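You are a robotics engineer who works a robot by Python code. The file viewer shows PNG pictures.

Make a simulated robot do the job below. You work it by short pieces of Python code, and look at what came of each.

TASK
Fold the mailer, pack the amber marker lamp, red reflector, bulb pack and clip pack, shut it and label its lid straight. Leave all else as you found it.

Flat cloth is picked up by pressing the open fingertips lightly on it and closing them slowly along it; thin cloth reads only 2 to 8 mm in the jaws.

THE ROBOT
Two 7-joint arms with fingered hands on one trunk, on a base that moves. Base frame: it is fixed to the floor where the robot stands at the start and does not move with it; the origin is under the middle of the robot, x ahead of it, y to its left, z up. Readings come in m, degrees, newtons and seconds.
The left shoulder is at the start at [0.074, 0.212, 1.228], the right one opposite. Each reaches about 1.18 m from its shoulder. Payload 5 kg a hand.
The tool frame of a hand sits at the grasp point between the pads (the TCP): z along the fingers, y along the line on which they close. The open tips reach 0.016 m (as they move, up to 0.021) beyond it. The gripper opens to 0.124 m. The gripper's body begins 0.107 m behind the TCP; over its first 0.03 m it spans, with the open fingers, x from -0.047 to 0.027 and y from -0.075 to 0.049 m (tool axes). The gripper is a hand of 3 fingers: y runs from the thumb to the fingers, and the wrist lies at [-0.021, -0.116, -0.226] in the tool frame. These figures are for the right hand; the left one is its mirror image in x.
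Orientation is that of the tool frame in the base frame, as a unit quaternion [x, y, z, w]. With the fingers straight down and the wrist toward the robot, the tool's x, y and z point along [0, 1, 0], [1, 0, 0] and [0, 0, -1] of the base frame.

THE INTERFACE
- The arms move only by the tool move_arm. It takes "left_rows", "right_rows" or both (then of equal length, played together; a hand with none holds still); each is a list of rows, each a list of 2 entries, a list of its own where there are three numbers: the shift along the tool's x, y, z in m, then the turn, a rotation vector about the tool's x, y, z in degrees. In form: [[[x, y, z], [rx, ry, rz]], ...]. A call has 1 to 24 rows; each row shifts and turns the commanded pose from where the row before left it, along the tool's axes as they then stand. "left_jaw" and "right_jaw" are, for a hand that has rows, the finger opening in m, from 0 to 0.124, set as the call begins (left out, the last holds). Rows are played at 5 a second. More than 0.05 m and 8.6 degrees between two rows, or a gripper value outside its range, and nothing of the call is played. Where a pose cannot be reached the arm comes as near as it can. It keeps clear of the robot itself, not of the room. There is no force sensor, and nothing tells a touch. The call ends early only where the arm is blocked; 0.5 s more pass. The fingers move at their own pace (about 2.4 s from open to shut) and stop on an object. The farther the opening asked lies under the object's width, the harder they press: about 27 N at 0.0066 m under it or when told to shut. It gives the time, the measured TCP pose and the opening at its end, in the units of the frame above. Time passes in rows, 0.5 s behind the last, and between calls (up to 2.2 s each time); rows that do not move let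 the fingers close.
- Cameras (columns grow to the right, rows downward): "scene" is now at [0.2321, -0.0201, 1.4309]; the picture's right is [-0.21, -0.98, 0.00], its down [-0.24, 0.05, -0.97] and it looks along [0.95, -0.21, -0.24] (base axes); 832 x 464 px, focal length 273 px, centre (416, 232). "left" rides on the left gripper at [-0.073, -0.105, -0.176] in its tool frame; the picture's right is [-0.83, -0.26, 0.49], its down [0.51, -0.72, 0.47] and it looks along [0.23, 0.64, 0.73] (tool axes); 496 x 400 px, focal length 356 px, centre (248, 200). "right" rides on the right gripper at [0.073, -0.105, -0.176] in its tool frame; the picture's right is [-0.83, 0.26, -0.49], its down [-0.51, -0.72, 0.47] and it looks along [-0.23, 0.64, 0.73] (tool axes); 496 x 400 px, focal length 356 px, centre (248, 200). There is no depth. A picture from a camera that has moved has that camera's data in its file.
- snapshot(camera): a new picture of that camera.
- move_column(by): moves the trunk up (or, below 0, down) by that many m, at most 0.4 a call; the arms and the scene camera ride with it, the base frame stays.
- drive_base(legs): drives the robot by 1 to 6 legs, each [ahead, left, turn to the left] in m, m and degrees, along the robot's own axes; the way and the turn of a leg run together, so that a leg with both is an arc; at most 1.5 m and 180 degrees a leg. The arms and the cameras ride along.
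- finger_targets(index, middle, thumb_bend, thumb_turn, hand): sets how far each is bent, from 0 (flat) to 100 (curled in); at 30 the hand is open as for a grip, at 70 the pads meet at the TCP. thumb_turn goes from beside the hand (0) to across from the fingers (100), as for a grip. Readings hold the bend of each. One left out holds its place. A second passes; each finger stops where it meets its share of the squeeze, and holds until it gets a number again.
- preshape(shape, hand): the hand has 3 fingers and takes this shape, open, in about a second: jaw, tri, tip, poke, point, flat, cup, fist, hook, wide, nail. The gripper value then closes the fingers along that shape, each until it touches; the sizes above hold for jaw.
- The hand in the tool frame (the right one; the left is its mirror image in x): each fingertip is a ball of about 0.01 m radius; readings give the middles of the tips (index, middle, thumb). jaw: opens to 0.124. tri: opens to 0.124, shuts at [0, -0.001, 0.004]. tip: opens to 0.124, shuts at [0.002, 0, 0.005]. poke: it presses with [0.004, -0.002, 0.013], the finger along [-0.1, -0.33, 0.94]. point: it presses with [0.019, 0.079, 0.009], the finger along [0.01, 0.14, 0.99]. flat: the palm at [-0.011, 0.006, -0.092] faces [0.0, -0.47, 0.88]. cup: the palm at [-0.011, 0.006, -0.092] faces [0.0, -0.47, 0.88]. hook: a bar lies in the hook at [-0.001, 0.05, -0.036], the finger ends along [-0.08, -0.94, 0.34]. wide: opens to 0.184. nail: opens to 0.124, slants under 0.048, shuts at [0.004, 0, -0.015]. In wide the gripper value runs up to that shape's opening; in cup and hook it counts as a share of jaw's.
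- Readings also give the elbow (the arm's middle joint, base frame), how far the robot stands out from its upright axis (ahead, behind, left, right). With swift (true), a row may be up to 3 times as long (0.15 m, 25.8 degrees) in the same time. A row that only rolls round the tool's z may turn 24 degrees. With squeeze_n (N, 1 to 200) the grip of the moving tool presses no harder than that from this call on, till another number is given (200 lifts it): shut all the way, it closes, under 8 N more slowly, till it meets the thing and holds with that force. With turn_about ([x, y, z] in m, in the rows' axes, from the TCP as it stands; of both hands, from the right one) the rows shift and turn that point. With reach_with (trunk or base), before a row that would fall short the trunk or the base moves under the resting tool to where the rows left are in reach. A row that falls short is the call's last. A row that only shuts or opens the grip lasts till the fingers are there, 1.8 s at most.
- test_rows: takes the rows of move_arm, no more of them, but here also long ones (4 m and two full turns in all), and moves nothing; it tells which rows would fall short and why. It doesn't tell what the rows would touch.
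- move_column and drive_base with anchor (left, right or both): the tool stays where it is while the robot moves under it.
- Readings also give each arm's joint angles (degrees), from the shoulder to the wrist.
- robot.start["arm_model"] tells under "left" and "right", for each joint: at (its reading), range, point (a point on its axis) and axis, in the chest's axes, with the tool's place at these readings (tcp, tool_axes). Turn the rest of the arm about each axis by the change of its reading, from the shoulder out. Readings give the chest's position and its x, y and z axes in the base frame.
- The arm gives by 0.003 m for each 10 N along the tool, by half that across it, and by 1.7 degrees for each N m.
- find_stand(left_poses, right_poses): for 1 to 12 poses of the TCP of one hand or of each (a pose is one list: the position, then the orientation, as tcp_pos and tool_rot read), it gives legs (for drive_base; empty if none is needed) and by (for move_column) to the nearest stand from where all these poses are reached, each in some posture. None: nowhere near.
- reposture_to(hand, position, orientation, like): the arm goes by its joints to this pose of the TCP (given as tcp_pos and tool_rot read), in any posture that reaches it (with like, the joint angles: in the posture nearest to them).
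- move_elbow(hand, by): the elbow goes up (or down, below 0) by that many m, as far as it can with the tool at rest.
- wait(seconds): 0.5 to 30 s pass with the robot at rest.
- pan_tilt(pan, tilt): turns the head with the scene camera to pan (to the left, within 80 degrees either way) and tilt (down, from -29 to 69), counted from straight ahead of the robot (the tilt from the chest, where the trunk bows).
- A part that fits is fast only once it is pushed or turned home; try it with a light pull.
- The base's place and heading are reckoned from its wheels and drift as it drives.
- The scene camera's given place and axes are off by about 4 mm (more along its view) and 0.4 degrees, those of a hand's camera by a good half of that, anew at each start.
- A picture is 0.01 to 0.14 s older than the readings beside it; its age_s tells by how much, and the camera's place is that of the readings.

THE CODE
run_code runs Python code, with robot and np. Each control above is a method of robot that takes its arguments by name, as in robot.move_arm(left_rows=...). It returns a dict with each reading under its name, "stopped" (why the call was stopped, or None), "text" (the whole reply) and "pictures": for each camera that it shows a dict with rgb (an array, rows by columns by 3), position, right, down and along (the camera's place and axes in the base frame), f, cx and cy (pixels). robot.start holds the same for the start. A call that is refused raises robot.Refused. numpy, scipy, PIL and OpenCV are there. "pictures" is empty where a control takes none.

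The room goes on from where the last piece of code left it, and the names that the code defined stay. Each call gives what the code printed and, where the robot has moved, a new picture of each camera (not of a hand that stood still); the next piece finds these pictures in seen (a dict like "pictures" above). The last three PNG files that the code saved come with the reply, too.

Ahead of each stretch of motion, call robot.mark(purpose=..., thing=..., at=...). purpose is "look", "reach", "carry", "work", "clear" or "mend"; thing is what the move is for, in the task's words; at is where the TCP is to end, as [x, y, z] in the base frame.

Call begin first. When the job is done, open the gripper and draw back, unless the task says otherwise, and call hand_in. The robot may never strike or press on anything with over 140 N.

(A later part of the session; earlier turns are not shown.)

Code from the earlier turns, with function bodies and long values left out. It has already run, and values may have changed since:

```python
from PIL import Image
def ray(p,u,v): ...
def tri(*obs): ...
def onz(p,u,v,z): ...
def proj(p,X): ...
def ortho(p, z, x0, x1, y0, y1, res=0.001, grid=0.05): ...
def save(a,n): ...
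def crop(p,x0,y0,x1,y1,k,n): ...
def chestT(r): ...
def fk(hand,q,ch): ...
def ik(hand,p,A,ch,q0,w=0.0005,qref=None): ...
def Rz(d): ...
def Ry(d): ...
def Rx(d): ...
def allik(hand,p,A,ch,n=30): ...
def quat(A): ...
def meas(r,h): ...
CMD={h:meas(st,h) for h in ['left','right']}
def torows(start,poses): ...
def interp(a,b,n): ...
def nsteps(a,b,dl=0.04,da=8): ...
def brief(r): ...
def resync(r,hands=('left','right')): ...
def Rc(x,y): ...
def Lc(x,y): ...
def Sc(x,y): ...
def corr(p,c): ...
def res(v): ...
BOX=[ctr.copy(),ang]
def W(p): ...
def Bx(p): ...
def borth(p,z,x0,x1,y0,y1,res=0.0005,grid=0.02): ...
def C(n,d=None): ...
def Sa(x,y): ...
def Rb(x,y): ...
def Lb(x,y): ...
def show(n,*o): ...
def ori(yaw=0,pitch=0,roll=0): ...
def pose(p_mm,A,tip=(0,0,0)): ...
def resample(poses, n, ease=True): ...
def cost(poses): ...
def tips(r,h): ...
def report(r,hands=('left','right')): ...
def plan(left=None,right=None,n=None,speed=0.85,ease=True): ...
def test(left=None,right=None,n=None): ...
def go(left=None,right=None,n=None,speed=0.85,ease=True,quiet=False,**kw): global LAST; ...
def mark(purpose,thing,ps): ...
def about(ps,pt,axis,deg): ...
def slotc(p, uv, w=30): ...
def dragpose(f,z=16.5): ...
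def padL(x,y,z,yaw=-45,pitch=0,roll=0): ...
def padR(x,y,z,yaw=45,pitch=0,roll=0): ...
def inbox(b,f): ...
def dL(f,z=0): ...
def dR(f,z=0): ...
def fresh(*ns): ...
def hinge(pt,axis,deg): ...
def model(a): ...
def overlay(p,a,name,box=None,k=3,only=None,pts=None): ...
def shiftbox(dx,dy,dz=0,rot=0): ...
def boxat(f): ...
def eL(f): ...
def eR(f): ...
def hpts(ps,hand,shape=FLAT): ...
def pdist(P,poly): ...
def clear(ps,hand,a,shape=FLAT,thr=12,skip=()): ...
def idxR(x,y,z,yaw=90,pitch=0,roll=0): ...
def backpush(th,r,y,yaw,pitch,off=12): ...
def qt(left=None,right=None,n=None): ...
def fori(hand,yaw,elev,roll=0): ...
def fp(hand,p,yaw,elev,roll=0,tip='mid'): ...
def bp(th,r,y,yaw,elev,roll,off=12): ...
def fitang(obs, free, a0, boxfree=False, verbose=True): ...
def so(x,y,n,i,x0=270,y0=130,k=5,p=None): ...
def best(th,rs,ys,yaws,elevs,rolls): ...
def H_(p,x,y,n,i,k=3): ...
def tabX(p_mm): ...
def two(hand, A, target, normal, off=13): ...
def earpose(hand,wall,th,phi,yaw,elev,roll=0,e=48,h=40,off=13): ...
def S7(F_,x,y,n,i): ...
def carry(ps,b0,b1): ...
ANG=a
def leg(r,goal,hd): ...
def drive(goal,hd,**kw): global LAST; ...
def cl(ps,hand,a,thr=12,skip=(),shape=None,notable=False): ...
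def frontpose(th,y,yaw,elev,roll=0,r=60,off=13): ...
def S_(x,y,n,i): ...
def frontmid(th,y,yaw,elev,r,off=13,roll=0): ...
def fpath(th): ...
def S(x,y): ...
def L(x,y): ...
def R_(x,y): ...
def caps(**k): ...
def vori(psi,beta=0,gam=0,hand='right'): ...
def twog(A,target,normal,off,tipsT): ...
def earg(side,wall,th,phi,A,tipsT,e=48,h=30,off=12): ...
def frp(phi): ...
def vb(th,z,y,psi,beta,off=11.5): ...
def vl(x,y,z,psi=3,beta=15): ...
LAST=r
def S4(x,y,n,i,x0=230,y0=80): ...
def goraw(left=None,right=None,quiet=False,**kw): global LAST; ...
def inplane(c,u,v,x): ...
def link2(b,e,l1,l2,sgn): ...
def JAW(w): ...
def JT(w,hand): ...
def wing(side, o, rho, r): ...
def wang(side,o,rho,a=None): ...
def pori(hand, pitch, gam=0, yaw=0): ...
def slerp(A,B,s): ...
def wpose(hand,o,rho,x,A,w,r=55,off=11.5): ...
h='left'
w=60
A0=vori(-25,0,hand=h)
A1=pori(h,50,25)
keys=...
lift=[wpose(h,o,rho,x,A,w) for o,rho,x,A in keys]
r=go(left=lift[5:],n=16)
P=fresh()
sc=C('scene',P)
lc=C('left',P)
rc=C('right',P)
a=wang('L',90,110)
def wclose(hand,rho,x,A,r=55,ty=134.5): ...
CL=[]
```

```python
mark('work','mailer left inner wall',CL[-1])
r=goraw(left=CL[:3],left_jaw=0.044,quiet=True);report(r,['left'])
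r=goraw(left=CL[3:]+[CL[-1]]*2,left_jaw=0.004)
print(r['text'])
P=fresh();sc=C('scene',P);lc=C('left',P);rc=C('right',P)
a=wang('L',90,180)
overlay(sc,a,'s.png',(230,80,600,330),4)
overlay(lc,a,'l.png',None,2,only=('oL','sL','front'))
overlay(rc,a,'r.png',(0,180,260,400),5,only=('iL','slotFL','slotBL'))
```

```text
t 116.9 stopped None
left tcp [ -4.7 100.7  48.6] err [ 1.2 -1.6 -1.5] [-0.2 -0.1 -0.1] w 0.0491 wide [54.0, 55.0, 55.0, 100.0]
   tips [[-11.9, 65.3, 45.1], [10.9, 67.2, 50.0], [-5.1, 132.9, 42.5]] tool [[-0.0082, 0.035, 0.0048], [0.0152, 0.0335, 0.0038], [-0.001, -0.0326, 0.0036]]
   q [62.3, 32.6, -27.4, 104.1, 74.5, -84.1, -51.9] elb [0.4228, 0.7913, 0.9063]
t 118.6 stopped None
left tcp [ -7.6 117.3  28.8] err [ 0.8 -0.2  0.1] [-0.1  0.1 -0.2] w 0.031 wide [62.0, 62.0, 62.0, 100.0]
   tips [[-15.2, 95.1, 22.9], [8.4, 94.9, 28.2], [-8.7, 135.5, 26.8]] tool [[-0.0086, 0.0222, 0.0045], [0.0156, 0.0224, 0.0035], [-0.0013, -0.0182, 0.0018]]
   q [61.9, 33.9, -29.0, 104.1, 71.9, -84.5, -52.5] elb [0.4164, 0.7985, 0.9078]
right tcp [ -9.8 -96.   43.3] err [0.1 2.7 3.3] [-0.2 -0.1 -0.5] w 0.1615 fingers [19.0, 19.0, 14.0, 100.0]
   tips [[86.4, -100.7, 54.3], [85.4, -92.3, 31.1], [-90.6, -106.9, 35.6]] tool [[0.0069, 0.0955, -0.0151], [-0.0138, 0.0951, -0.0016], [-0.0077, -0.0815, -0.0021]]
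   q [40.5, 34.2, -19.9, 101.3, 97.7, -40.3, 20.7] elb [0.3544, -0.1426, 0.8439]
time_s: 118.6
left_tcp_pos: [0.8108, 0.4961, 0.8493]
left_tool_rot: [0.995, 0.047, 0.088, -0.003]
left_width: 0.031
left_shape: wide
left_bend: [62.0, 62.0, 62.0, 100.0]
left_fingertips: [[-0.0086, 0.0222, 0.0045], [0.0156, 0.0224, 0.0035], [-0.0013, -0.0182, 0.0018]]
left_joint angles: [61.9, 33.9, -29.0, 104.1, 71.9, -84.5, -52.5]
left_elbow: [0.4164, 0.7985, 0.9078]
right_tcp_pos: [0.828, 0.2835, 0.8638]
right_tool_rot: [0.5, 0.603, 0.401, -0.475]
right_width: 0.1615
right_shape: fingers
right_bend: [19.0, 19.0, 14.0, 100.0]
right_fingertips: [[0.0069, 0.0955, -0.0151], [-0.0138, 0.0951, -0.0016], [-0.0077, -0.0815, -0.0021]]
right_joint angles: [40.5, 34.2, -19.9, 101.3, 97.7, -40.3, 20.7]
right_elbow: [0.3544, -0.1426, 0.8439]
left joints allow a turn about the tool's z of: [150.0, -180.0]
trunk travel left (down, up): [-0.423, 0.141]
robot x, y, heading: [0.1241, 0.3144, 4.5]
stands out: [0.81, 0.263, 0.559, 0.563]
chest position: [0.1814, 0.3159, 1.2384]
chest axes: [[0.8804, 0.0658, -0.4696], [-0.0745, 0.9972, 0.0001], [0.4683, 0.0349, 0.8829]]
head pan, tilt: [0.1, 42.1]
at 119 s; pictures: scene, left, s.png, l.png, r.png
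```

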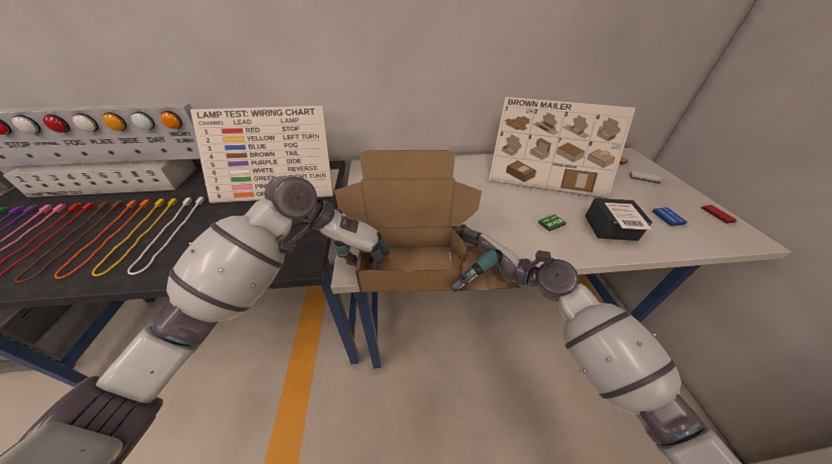

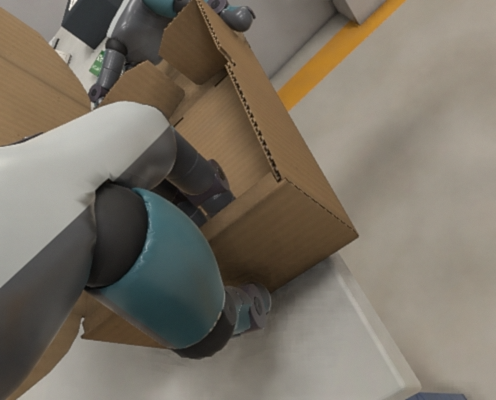

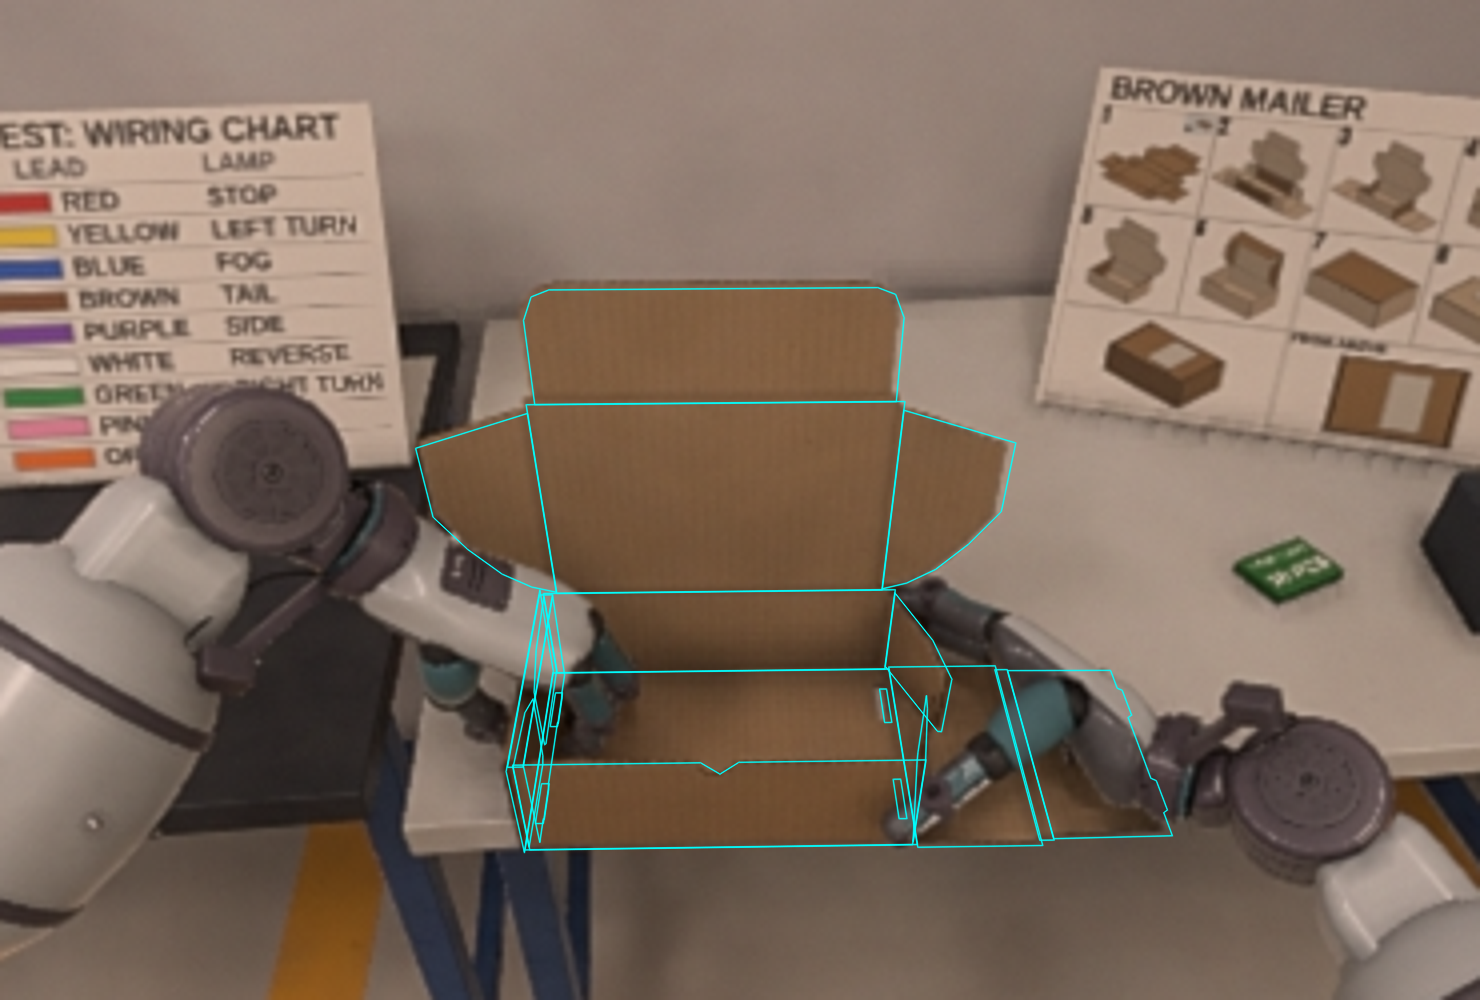

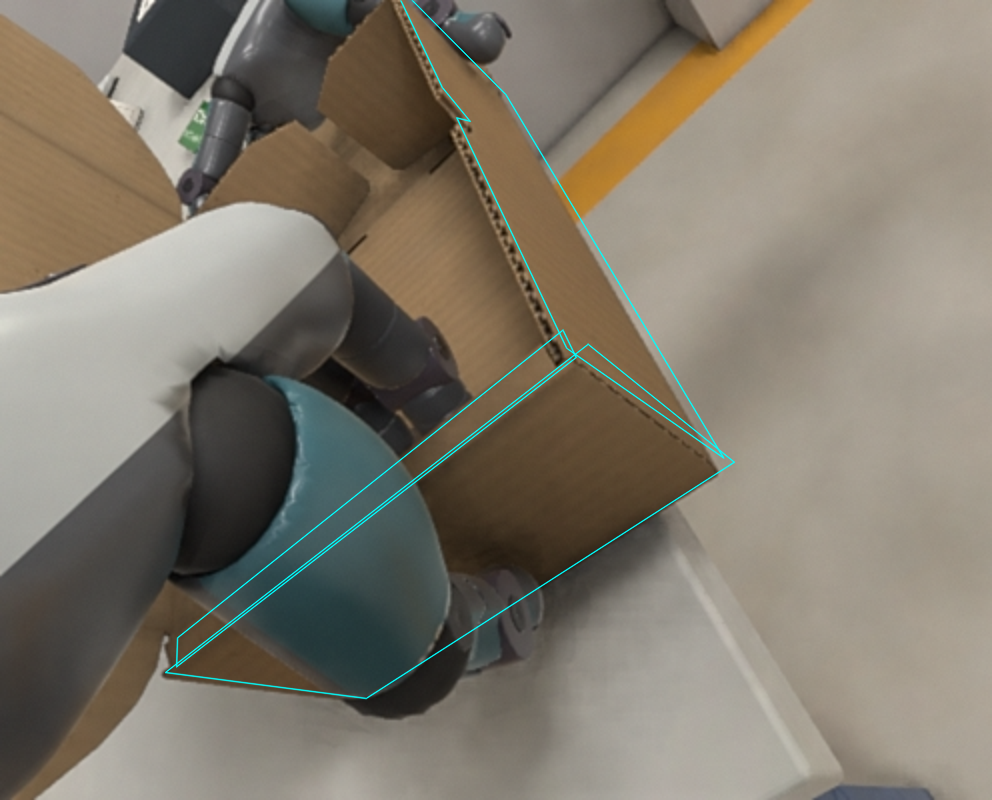

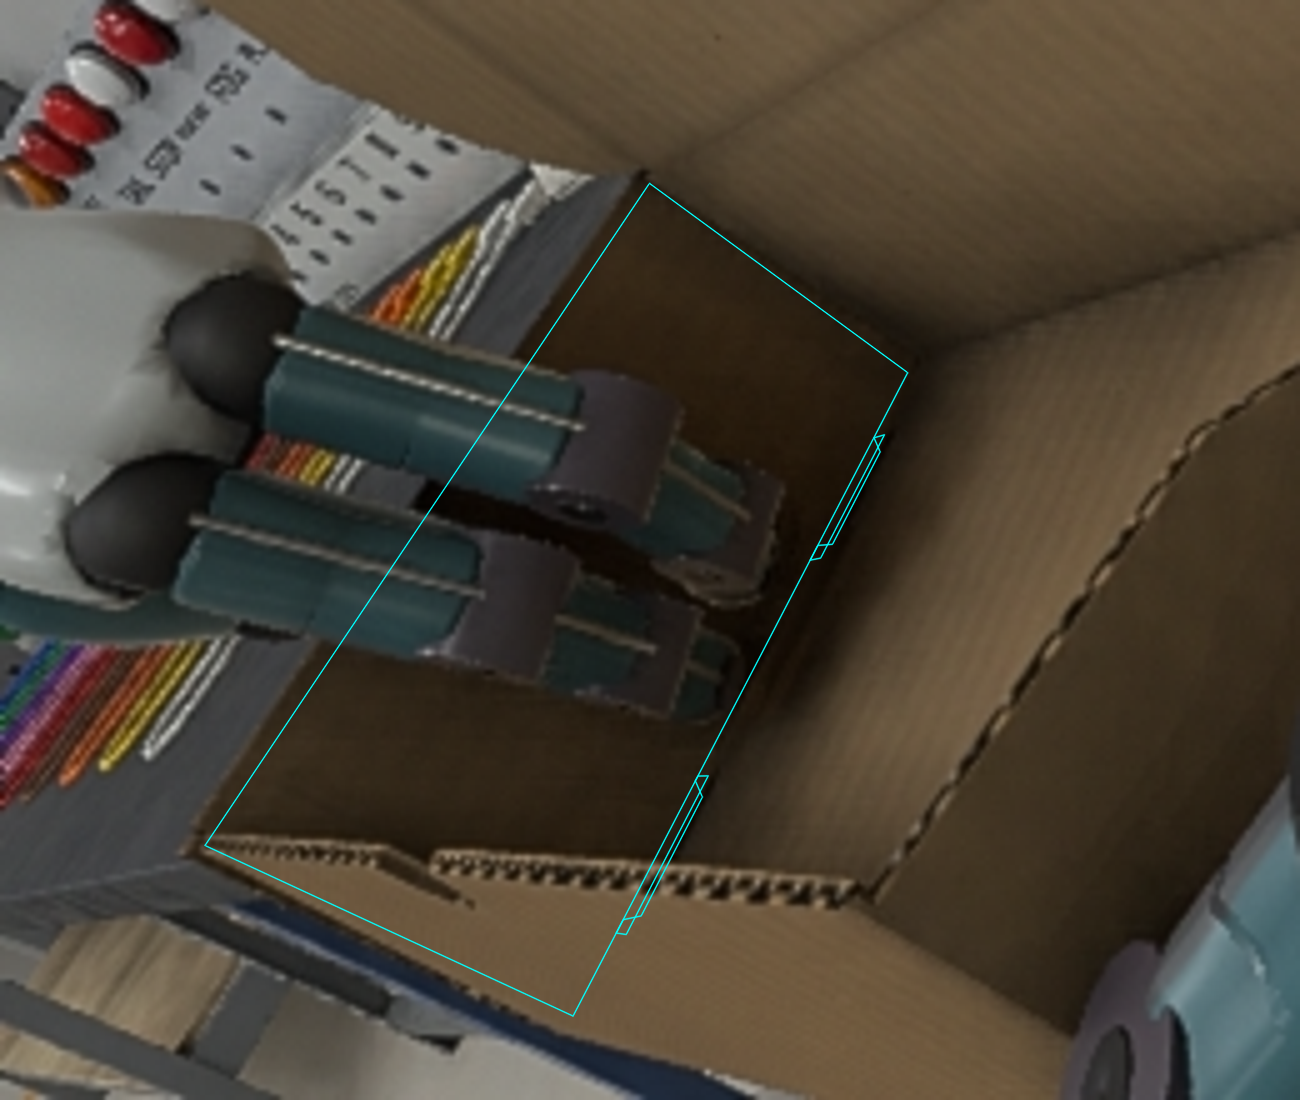

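```python
r=goraw(left=[CMD['left']],left_jaw=0.0)
print([l for l in r['text'].split('\n') if not l.startswith(('left_','right_'))])
P=fresh();sc=C('scene',P);lc=C('left',P);rc=C('right',P)
def enh(p,box,k,name,g=0.55):
    x0,y0,x1,y1=box
    im=np.array(Image.fromarray(p['rgb']).crop(box).resize(((x1-x0)*k,(y1-y0)*k),Image.BICUBIC)).astype(float)/255
    save((np.clip(im**g,0,1)*255).astype(np.uint8),name)
enh(rc,(0,180,260,400),5,'r.png')
overlay(lc,a,'l.png',None,2,only=('oL','sL','front'))
```

```text
t 120.2 stopped None
left tcp [ -8.  117.5  28.4] err [ 0.5  0.  -0.3] [ 0.   0.1 -0.2] w 0.0126 wide [70.0, 68.0, 67.0, 100.0]
   tips [[-15.3, 104.4, 23.5], [7.7, 104.2, 26.9], [-9.3, 128.5, 26.3]] tool [[-0.0081, 0.0131, 0.0036], [0.0152, 0.0134, 0.0042], [-0.0016, -0.011, 0.0019]]
   q [61.9, 34.0, -28.9, 104.1, 72.0, -84.6, -52.6] elb [0.4151, 0.7999, 0.9065]
right tcp [ -9.7 -97.9  42.2] err [0.2 0.7 2.2] [-0.1 -0.2 -0.4] w 0.1618 fingers [19.0, 19.0, 14.0, 100.0]
   tips [[86.5, -102.5, 53.1], [85.5, -94.1, 29.8], [-90.5, -109.0, 34.6]] tool [[0.0069, 0.0955, -0.0151], [-0.0138, 0.0951, -0.0016], [-0.0077, -0.0815, -0.0021]]
   q [40.5, 34.2, -19.8, 101.3, 97.8, -40.4, 20.7] elb [0.3544, -0.1426, 0.8439]
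['time_s: 120.2', "left joints allow a turn about the tool's z of: [150.0, -180.0]", 'trunk travel left (down, up): [-0.423, 0.141]', 'robot x, y, heading: [0.1241, 0.3144, 4.5]', 'stands out: [0.811, 0.263, 0.56, 0.563]', 'chest position: [0.1812, 0.3162, 1.2384]', 'chest axes: [[0.8805, 0.0657, -0.4694], [-0.0745, 0.9972, -0.0002], [0.4681, 0.0351, 0.883]]', 'head pan, tilt: [0.1, 42.1]']
at 120 s; pictures: scene, left, r.png, l.png
```

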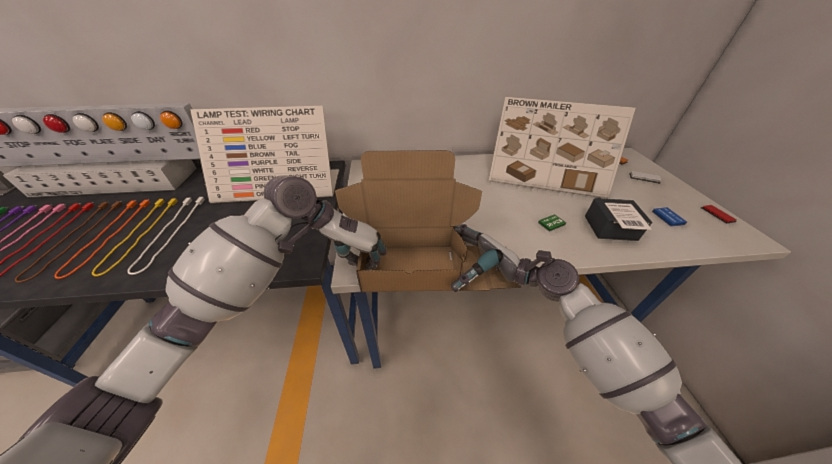

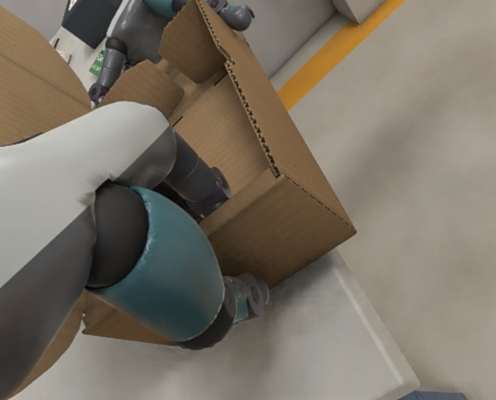

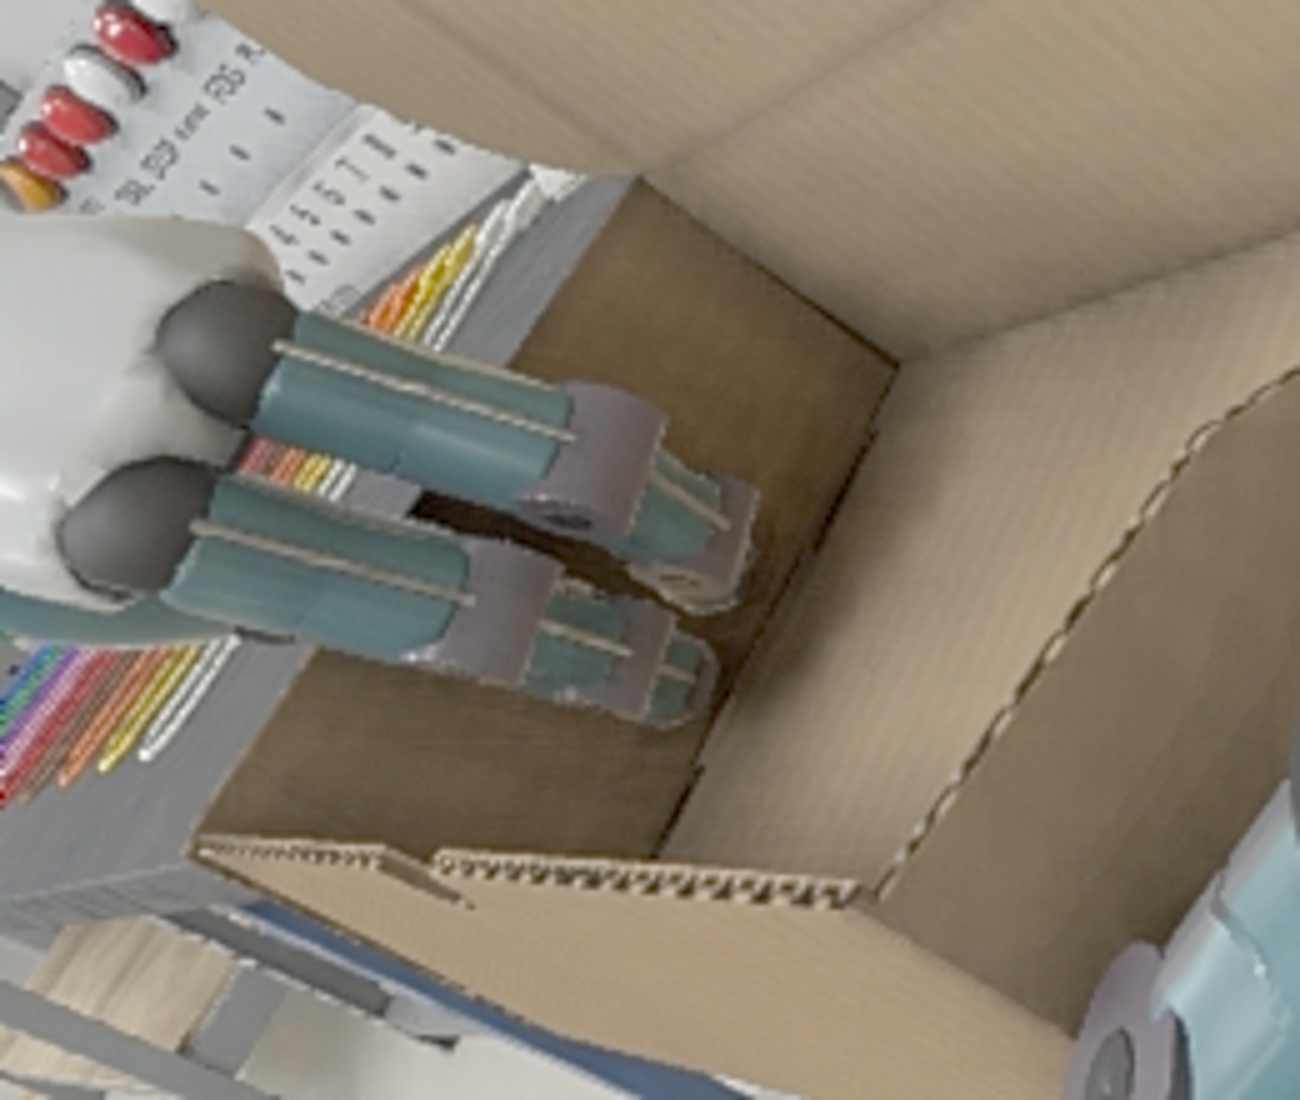

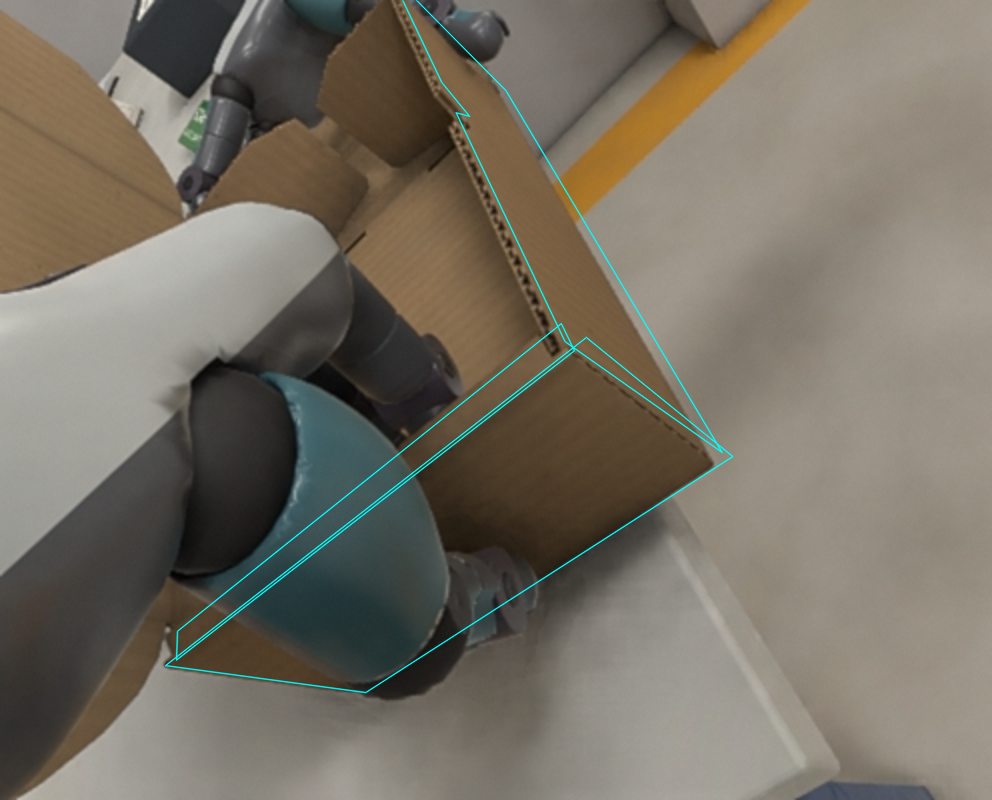

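```python
def off(ps,dx=0,dy=0,dz=0): return (ps[0]+Rz(BOX[1])@np.array([dx,dy,dz])/1000,ps[1])
c0=CMD['left']
mark('work','mailer left tabs',off(c0,0,0,-7))
r=goraw(left=[off(c0,0,0,-3.5),off(c0,0,0,-7),off(c0,0,0,-7)])
print([l for l in r['text'].split('\n') if not l.startswith(('left_','right_'))][:3])
P=fresh();sc=C('scene',P);lc=C('left',P);rc=C('right',P)
enh(rc,(0,180,260,400),5,'r1.png')
r=goraw(left=[off(c0,0,0,-5),off(c0,0,0,-4),off(c0,0,0,-4)],left_jaw=0.032)
P=fresh();sc=C('scene',P);lc=C('left',P);rc=C('right',P)
enh(rc,(0,180,260,400),5,'r.png')
enh(lc,(150,100,400,350),4,'l.png',0.8)
```

```text
t 120.9 stopped None
left tcp [ -8.3 119.9  28.3] err [0.2 2.4 6.6] [-0.1  0.3 -0.2] w 0.0119 wide [70.0, 69.0, 67.0, 100.0]
   tips [[-16.9, 108.3, 24.0], [7.8, 106.1, 27.2], [-9.6, 130.9, 26.1]] tool [[-0.0093, 0.0115, 0.0027], [0.0156, 0.0138, 0.004], [-0.0016, -0.011, 0.0019]]
   q [61.7, 34.0, -28.9, 104.1, 71.9, -84.2, -52.8] elb [0.419, 0.8005, 0.9087]
right tcp [ -9.9 -97.9  42.3] err [0.  0.8 2.3] [-0.1 -0.2 -0.4] w 0.1617 fingers [19.0, 19.0, 14.0, 100.0]
   tips [[86.3, -102.5, 53.2], [84.4, -93.8, 28.2], [-90.7, -108.9, 34.7]] tool [[0.0069, 0.0955, -0.0151], [-0.0154, 0.0942, -0.0008], [-0.0077, -0.0815, -0.0021]]
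   q [40.5, 34.2, -19.8, 101.2, 97.9, -40.4, 20.6] elb [0.3544, -0.1426, 0.8439]
['time_s: 120.9', "left joints allow a turn about the tool's z of: [150.0, -190.0]", 'trunk travel left (down, up): [-0.423, 0.141]']
t 122.7 stopped None
left tcp [ -8.4 117.9  24.5] err [ 0.1  0.4 -0.2] [ 0.   0.1 -0.1] w 0.0325 wide [59.0, 59.0, 59.0, 100.0]
   tips [[-15.9, 91.0, 17.6], [8.1, 92.0, 22.2], [-8.0, 144.3, 21.1]] tool [[-0.0087, 0.0269, 0.0055], [0.0158, 0.0259, 0.0052], [-0.0002, -0.0264, 0.0034]]
   q [61.6, 34.0, -29.0, 104.1, 71.8, -84.3, -52.8] elb [0.4163, 0.7991, 0.9105]
right tcp [-10.1 -97.   42.2] err [-0.2  1.7  2.2] [-0.3 -0.1 -0.3] w 0.1617 fingers [19.0, 19.0, 14.0, 100.0]
   tips [[86.1, -101.8, 53.0], [84.2, -93.1, 28.0], [-90.9, -107.7, 34.6]] tool [[0.0069, 0.0955, -0.0151], [-0.0154, 0.0942, -0.0008], [-0.0077, -0.0815, -0.0021]]
   q [40.5, 34.2, -19.9, 101.4, 97.7, -40.3, 20.8] elb [0.3544, -0.1426, 0.8439]
at 123 s; pictures: scene, left, r1.png, r.png, l.png
```

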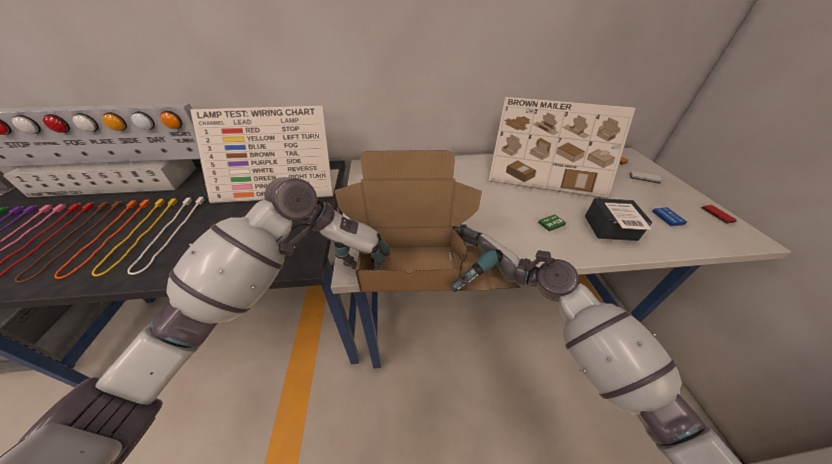

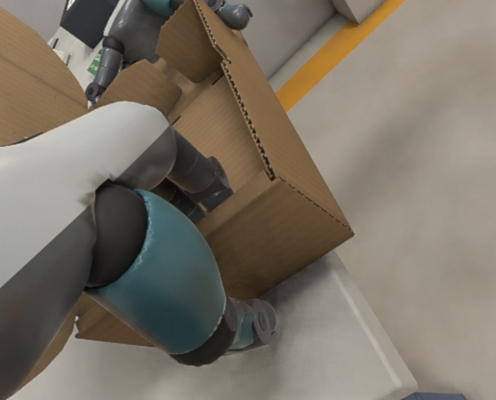

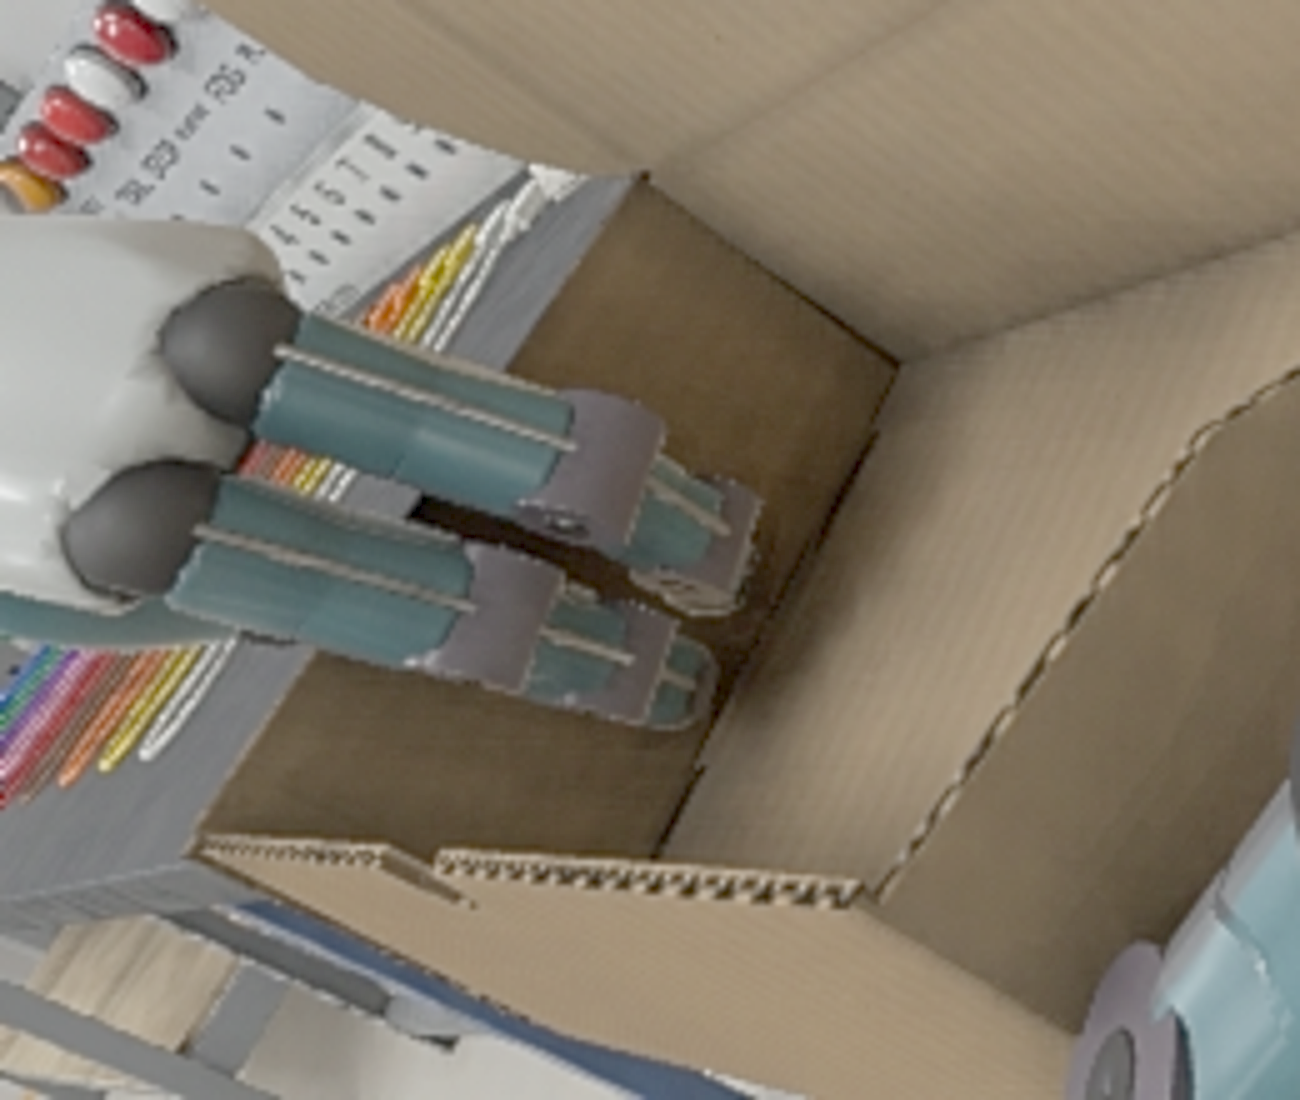

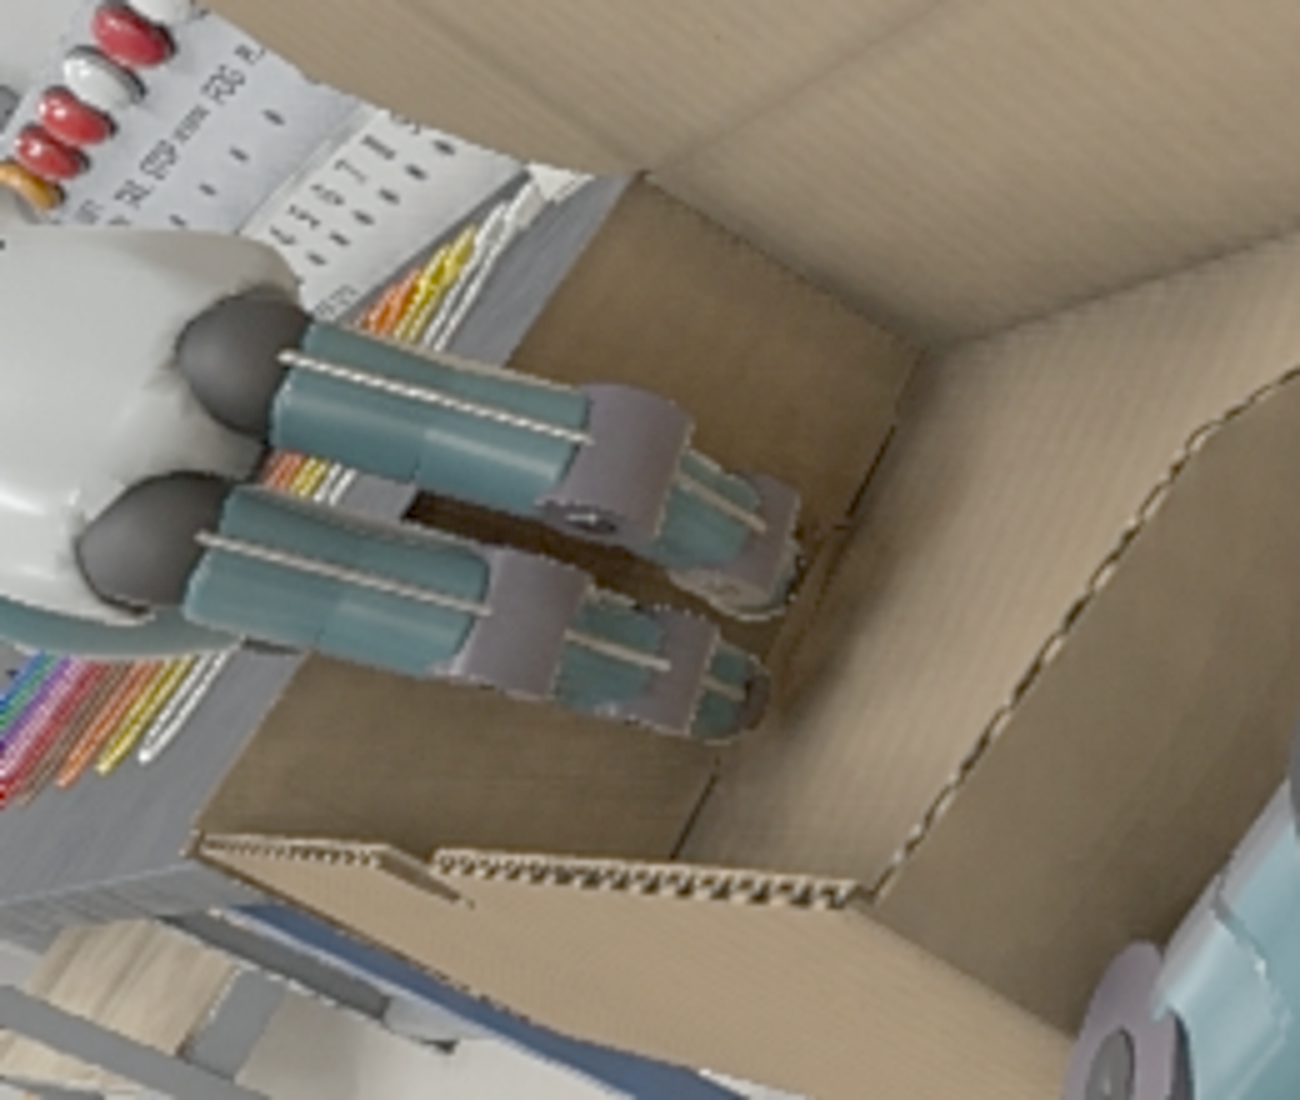

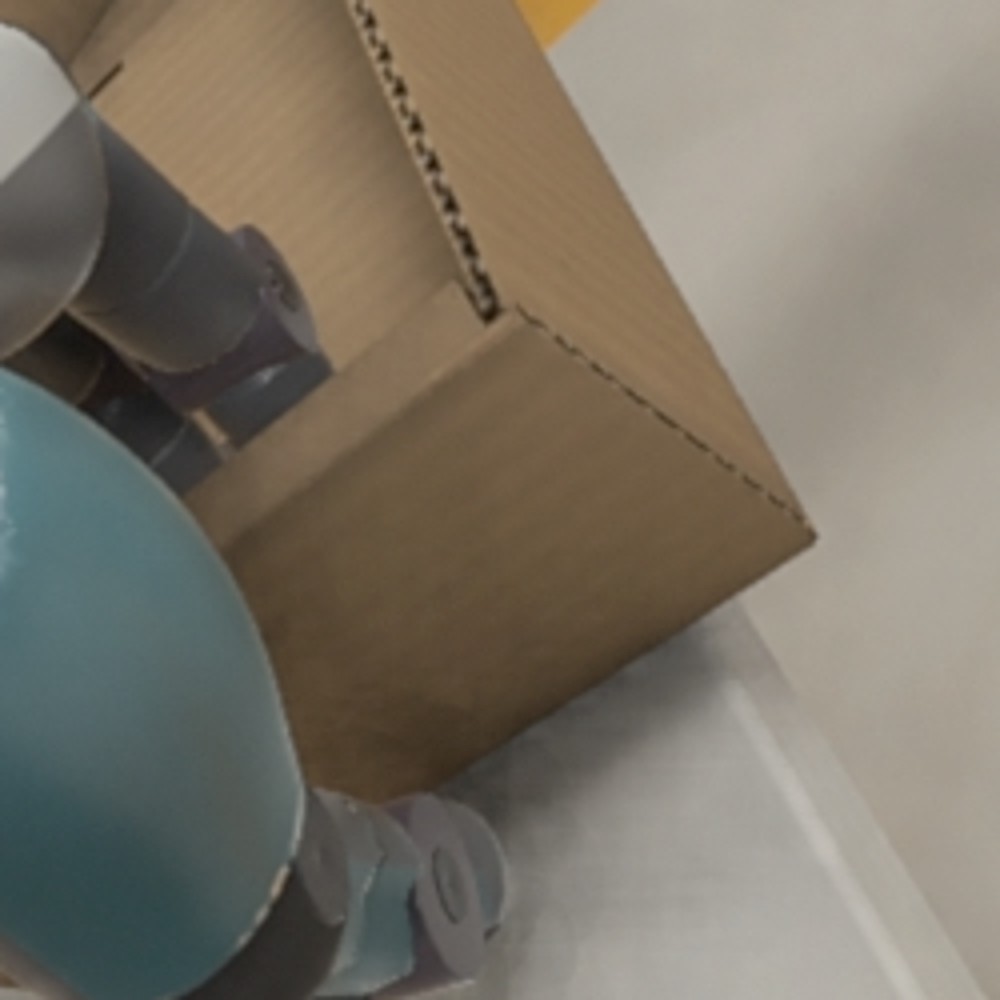

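```python
def onplane(c,u,v,ax,val):
    o,d=ray(c,u,v);o=Bx(o)*1000;d=Rz(-BOX[1])@d;return (o+d*(val-o[ax])/d[ax]).round(1)
print('cam',Bx(rc['position'])*1000)
for n,(x,y) in dict(pinched_corner=(900,365),rel_corner=(925,345),crease=(1200,268),slotB0=(878,430),slotB1=(818,552),slotF0=(703,768),top=(643,175)).items():
    print(n,onplane(rc,x/5,180+y/5,2,1.5),onplane(rc,x/5,180+y/5,0,75.5))
# average several frames for a cleaner look
def avg(cam,n=8):
    ps=[robot.snapshot(camera=cam)['pictures'] for i in range(n)]
    c=dict(C(cam,ps[0]));c['rgb']=np.mean([p[cam]['rgb'] for p in ps],0).round().astype(np.uint8);return c
rc=avg('right')
enh(rc,(120,230,210,360),10,'r.png',0.5)
```

```text
cam [ -99.83009177 -258.38392922  150.2833032 ]
pinched_corner [ 77.1 118.8   1.5] [ 75.5 115.4   2.8]
rel_corner [ 81.1 110.4   1.5] [75.5 99.   6.1]
crease [75.4  2.4  1.5] [75.5  2.5  1.4]
slotB0 [ 57.5 112.1   1.5] [ 75.5 154.5 -15.5]
slotB1 [ 25.6 110.4   1.5] [ 75.5 257.3 -57.8]
slotF0 [-24.  112.    1.5] [  75.5  598.1 -193.8]
top [265.1 514.    1.5] [ 75.5 112.7  78.8]
at 123 s; pictures: r.png
```

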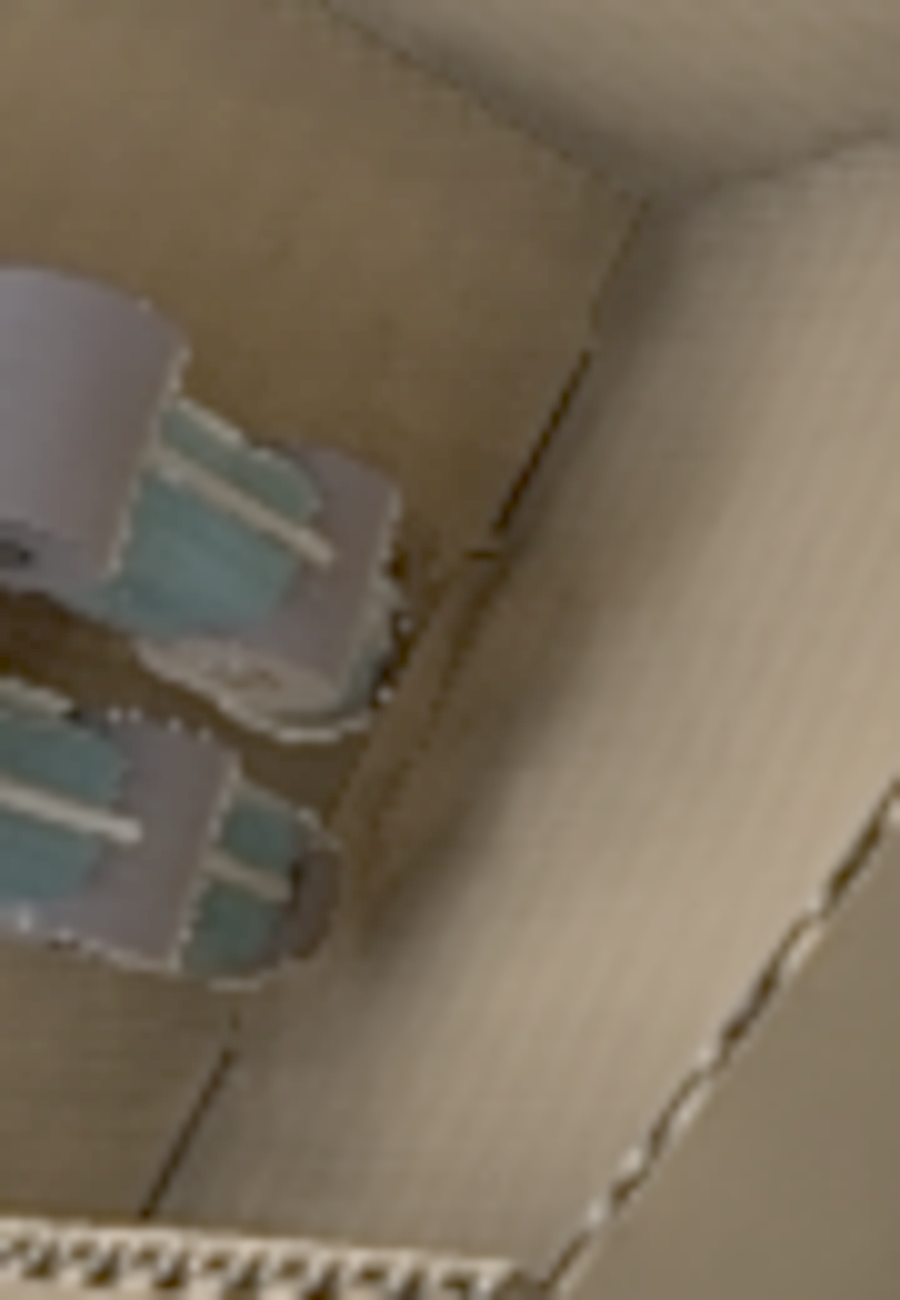

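```python
im=Image.open('r1.png').crop((620,320,960,880)).resize((850,1400),Image.BICUBIC)
a_=np.array(im).astype(float);a_=(a_-30)/(190-30)*255
save(np.clip(a_,0,255).astype(np.uint8),'z.png')
print(LAST.keys())
```

```text
dict_keys(['stopped', 'text', 'time_s', 'left_tcp_pos', 'left_tool_rot', 'left_width', 'left_shape', 'left_bend', 'left_fingertips', 'left_joint angles', 'left_elbow', 'right_tcp_pos', 'right_tool_rot', 'right_width', 'right_shape', 'right_bend', 'right_fingertips', 'right_joint angles', 'right_elbow', "left joints allow a turn about the tool's z of", 'trunk travel left (down, up)', 'robot x, y, heading', 'stands out', 'chest position', 'chest axes', 'head pan, tilt', 'pictures'])
at 123 s; pictures: z.png
```

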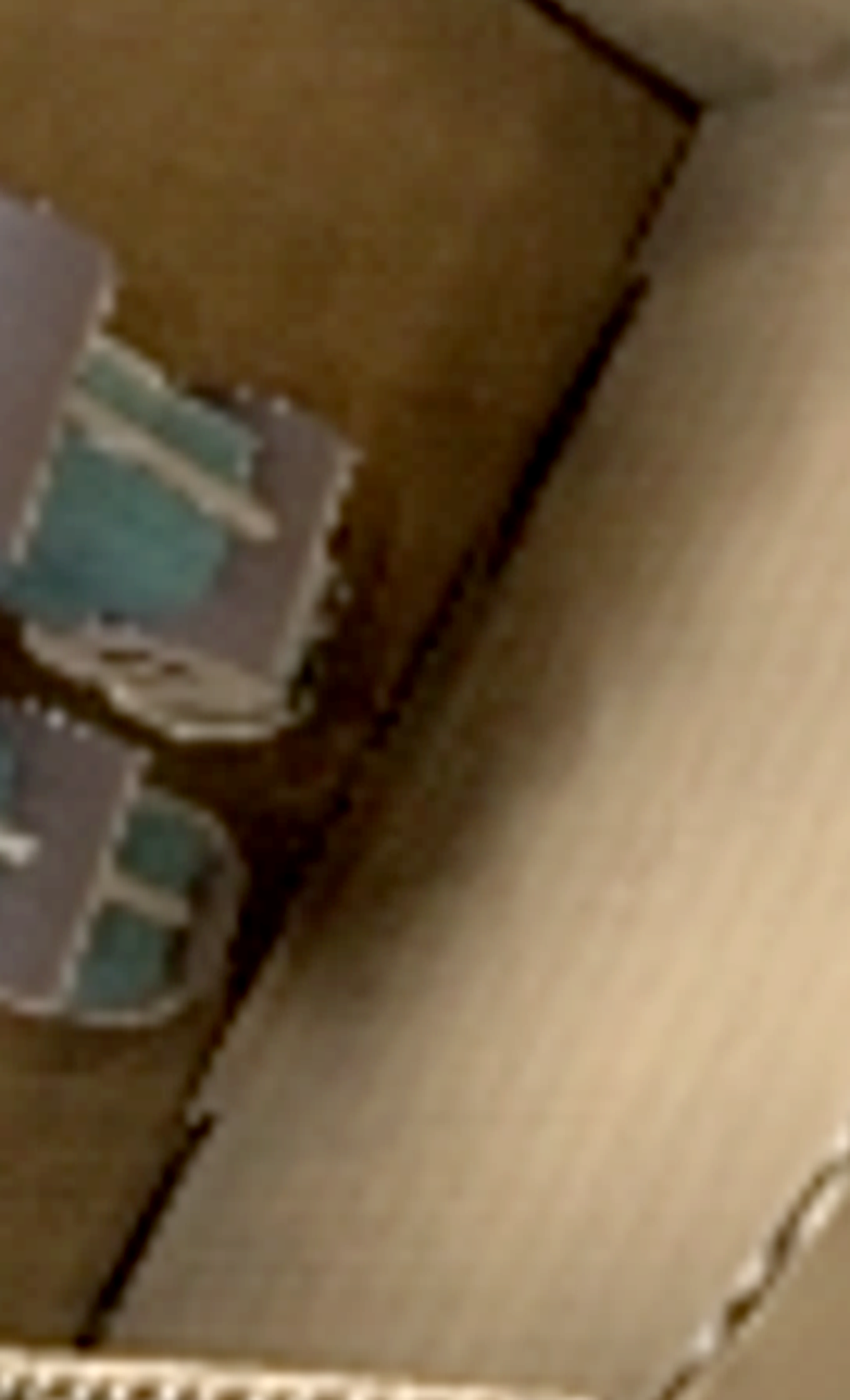

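```python
def extra(r): return [l for l in r['text'].split('\n') if not l.startswith(('left_','right_','time_s','left joints','right joints','trunk','robot x','stands','chest','head pan'))]
def pp_(pt,z,y=117.3): return pose([-8,y,z],pori('left',pt,10))
print(qt(left=[pp_(16,27),pp_(-4,20)]))
mark('work','mailer left tabs',pp_(-4,20))
r=goraw(left=[pp_(6,26),pp_(12,27,117.8),pp_(16,27,118.2)]+[pp_(16,27,118.2)]*5,left_jaw=0.0);print(extra(r))
rc=avg('right',3);enh(rc,(120,230,210,360),10,'r0.png',0.5)
r=goraw(left=[pp_(12,25.5,118),pp_(7,23.5,117.7),pp_(2,21.5),pp_(-3,20),pp_(-3,20)]);print(extra(r))
rc=avg('right',3);enh(rc,(120,230,210,360),10,'r1.png',0.5)
lc=avg('left',2);enh(lc,(150,100,400,350),4,'l.png',0.8)
```

```text
(7, 'ok')
t 124.9 stopped None
left tcp [ -7.6 121.6  25.2] err [ 0.4  3.4 -1.8] [ 0.2 -0.  -0.2] w 0.0163 wide [68.0, 66.0, 68.0, 100.0]
   tips [[-15.2, 105.4, 25.3], [7.4, 104.7, 31.0], [-7.8, 128.9, 21.4]] tool [[-0.0083, 0.0156, 0.003], [0.0149, 0.0179, 0.0017], [-0.0004, -0.008, 0.0016]]
   q [55.3, 33.6, -20.8, 101.0, 84.0, -78.1, -60.9] elb [0.3789, 0.8016, 0.8848]
right tcp [ -9.3 -98.3  43.7] err [0.6 0.3 3.7] [-0.3 -0.1 -0.3] w 0.1619 fingers [19.0, 19.0, 13.0, 100.0]
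   tips [[86.9, -103.2, 54.5], [85.0, -93.8, 29.0], [-90.2, -109.1, 36.1]] tool [[0.0069, 0.0955, -0.0151], [-0.0158, 0.0943, 0.0], [-0.0077, -0.0815, -0.0021]]
   q [40.5, 34.3, -19.7, 101.2, 98.0, -40.5, 20.6] elb [0.3544, -0.1426, 0.8439]
[]
t 126.1 stopped None
left tcp [ -7.3 119.7  23.7] err [0.7 2.4 3.7] [-0.1 -0.1 -0.3] w 0.0134 wide [69.0, 68.0, 69.0, 100.0]
   tips [[-14.4, 104.8, 17.9], [7.6, 104.1, 23.4], [-7.3, 128.5, 21.8]] tool [[-0.0079, 0.0151, 0.0038], [0.0147, 0.0157, 0.0021], [-0.0003, -0.0087, 0.0023]]
   q [63.0, 34.2, -30.9, 104.1, 70.0, -85.4, -51.5] elb [0.4202, 0.8009, 0.9104]
right tcp [ -9.6 -98.4  43.6] err [0.4 0.2 3.6] [-0.3 -0.1 -0.3] w 0.1618 fingers [19.0, 19.0, 13.0, 100.0]
   tips [[86.6, -103.3, 54.4], [85.8, -94.9, 30.3], [-90.4, -109.2, 36.0]] tool [[0.0069, 0.0955, -0.0151], [-0.0147, 0.0952, -0.0014], [-0.0077, -0.0815, -0.0021]]
   q [40.5, 34.3, -19.8, 101.2, 97.9, -40.4, 20.7] elb [0.3544, -0.1426, 0.8439]
[]
at 126 s; pictures: scene, left, r0.png, r1.png, l.png
```

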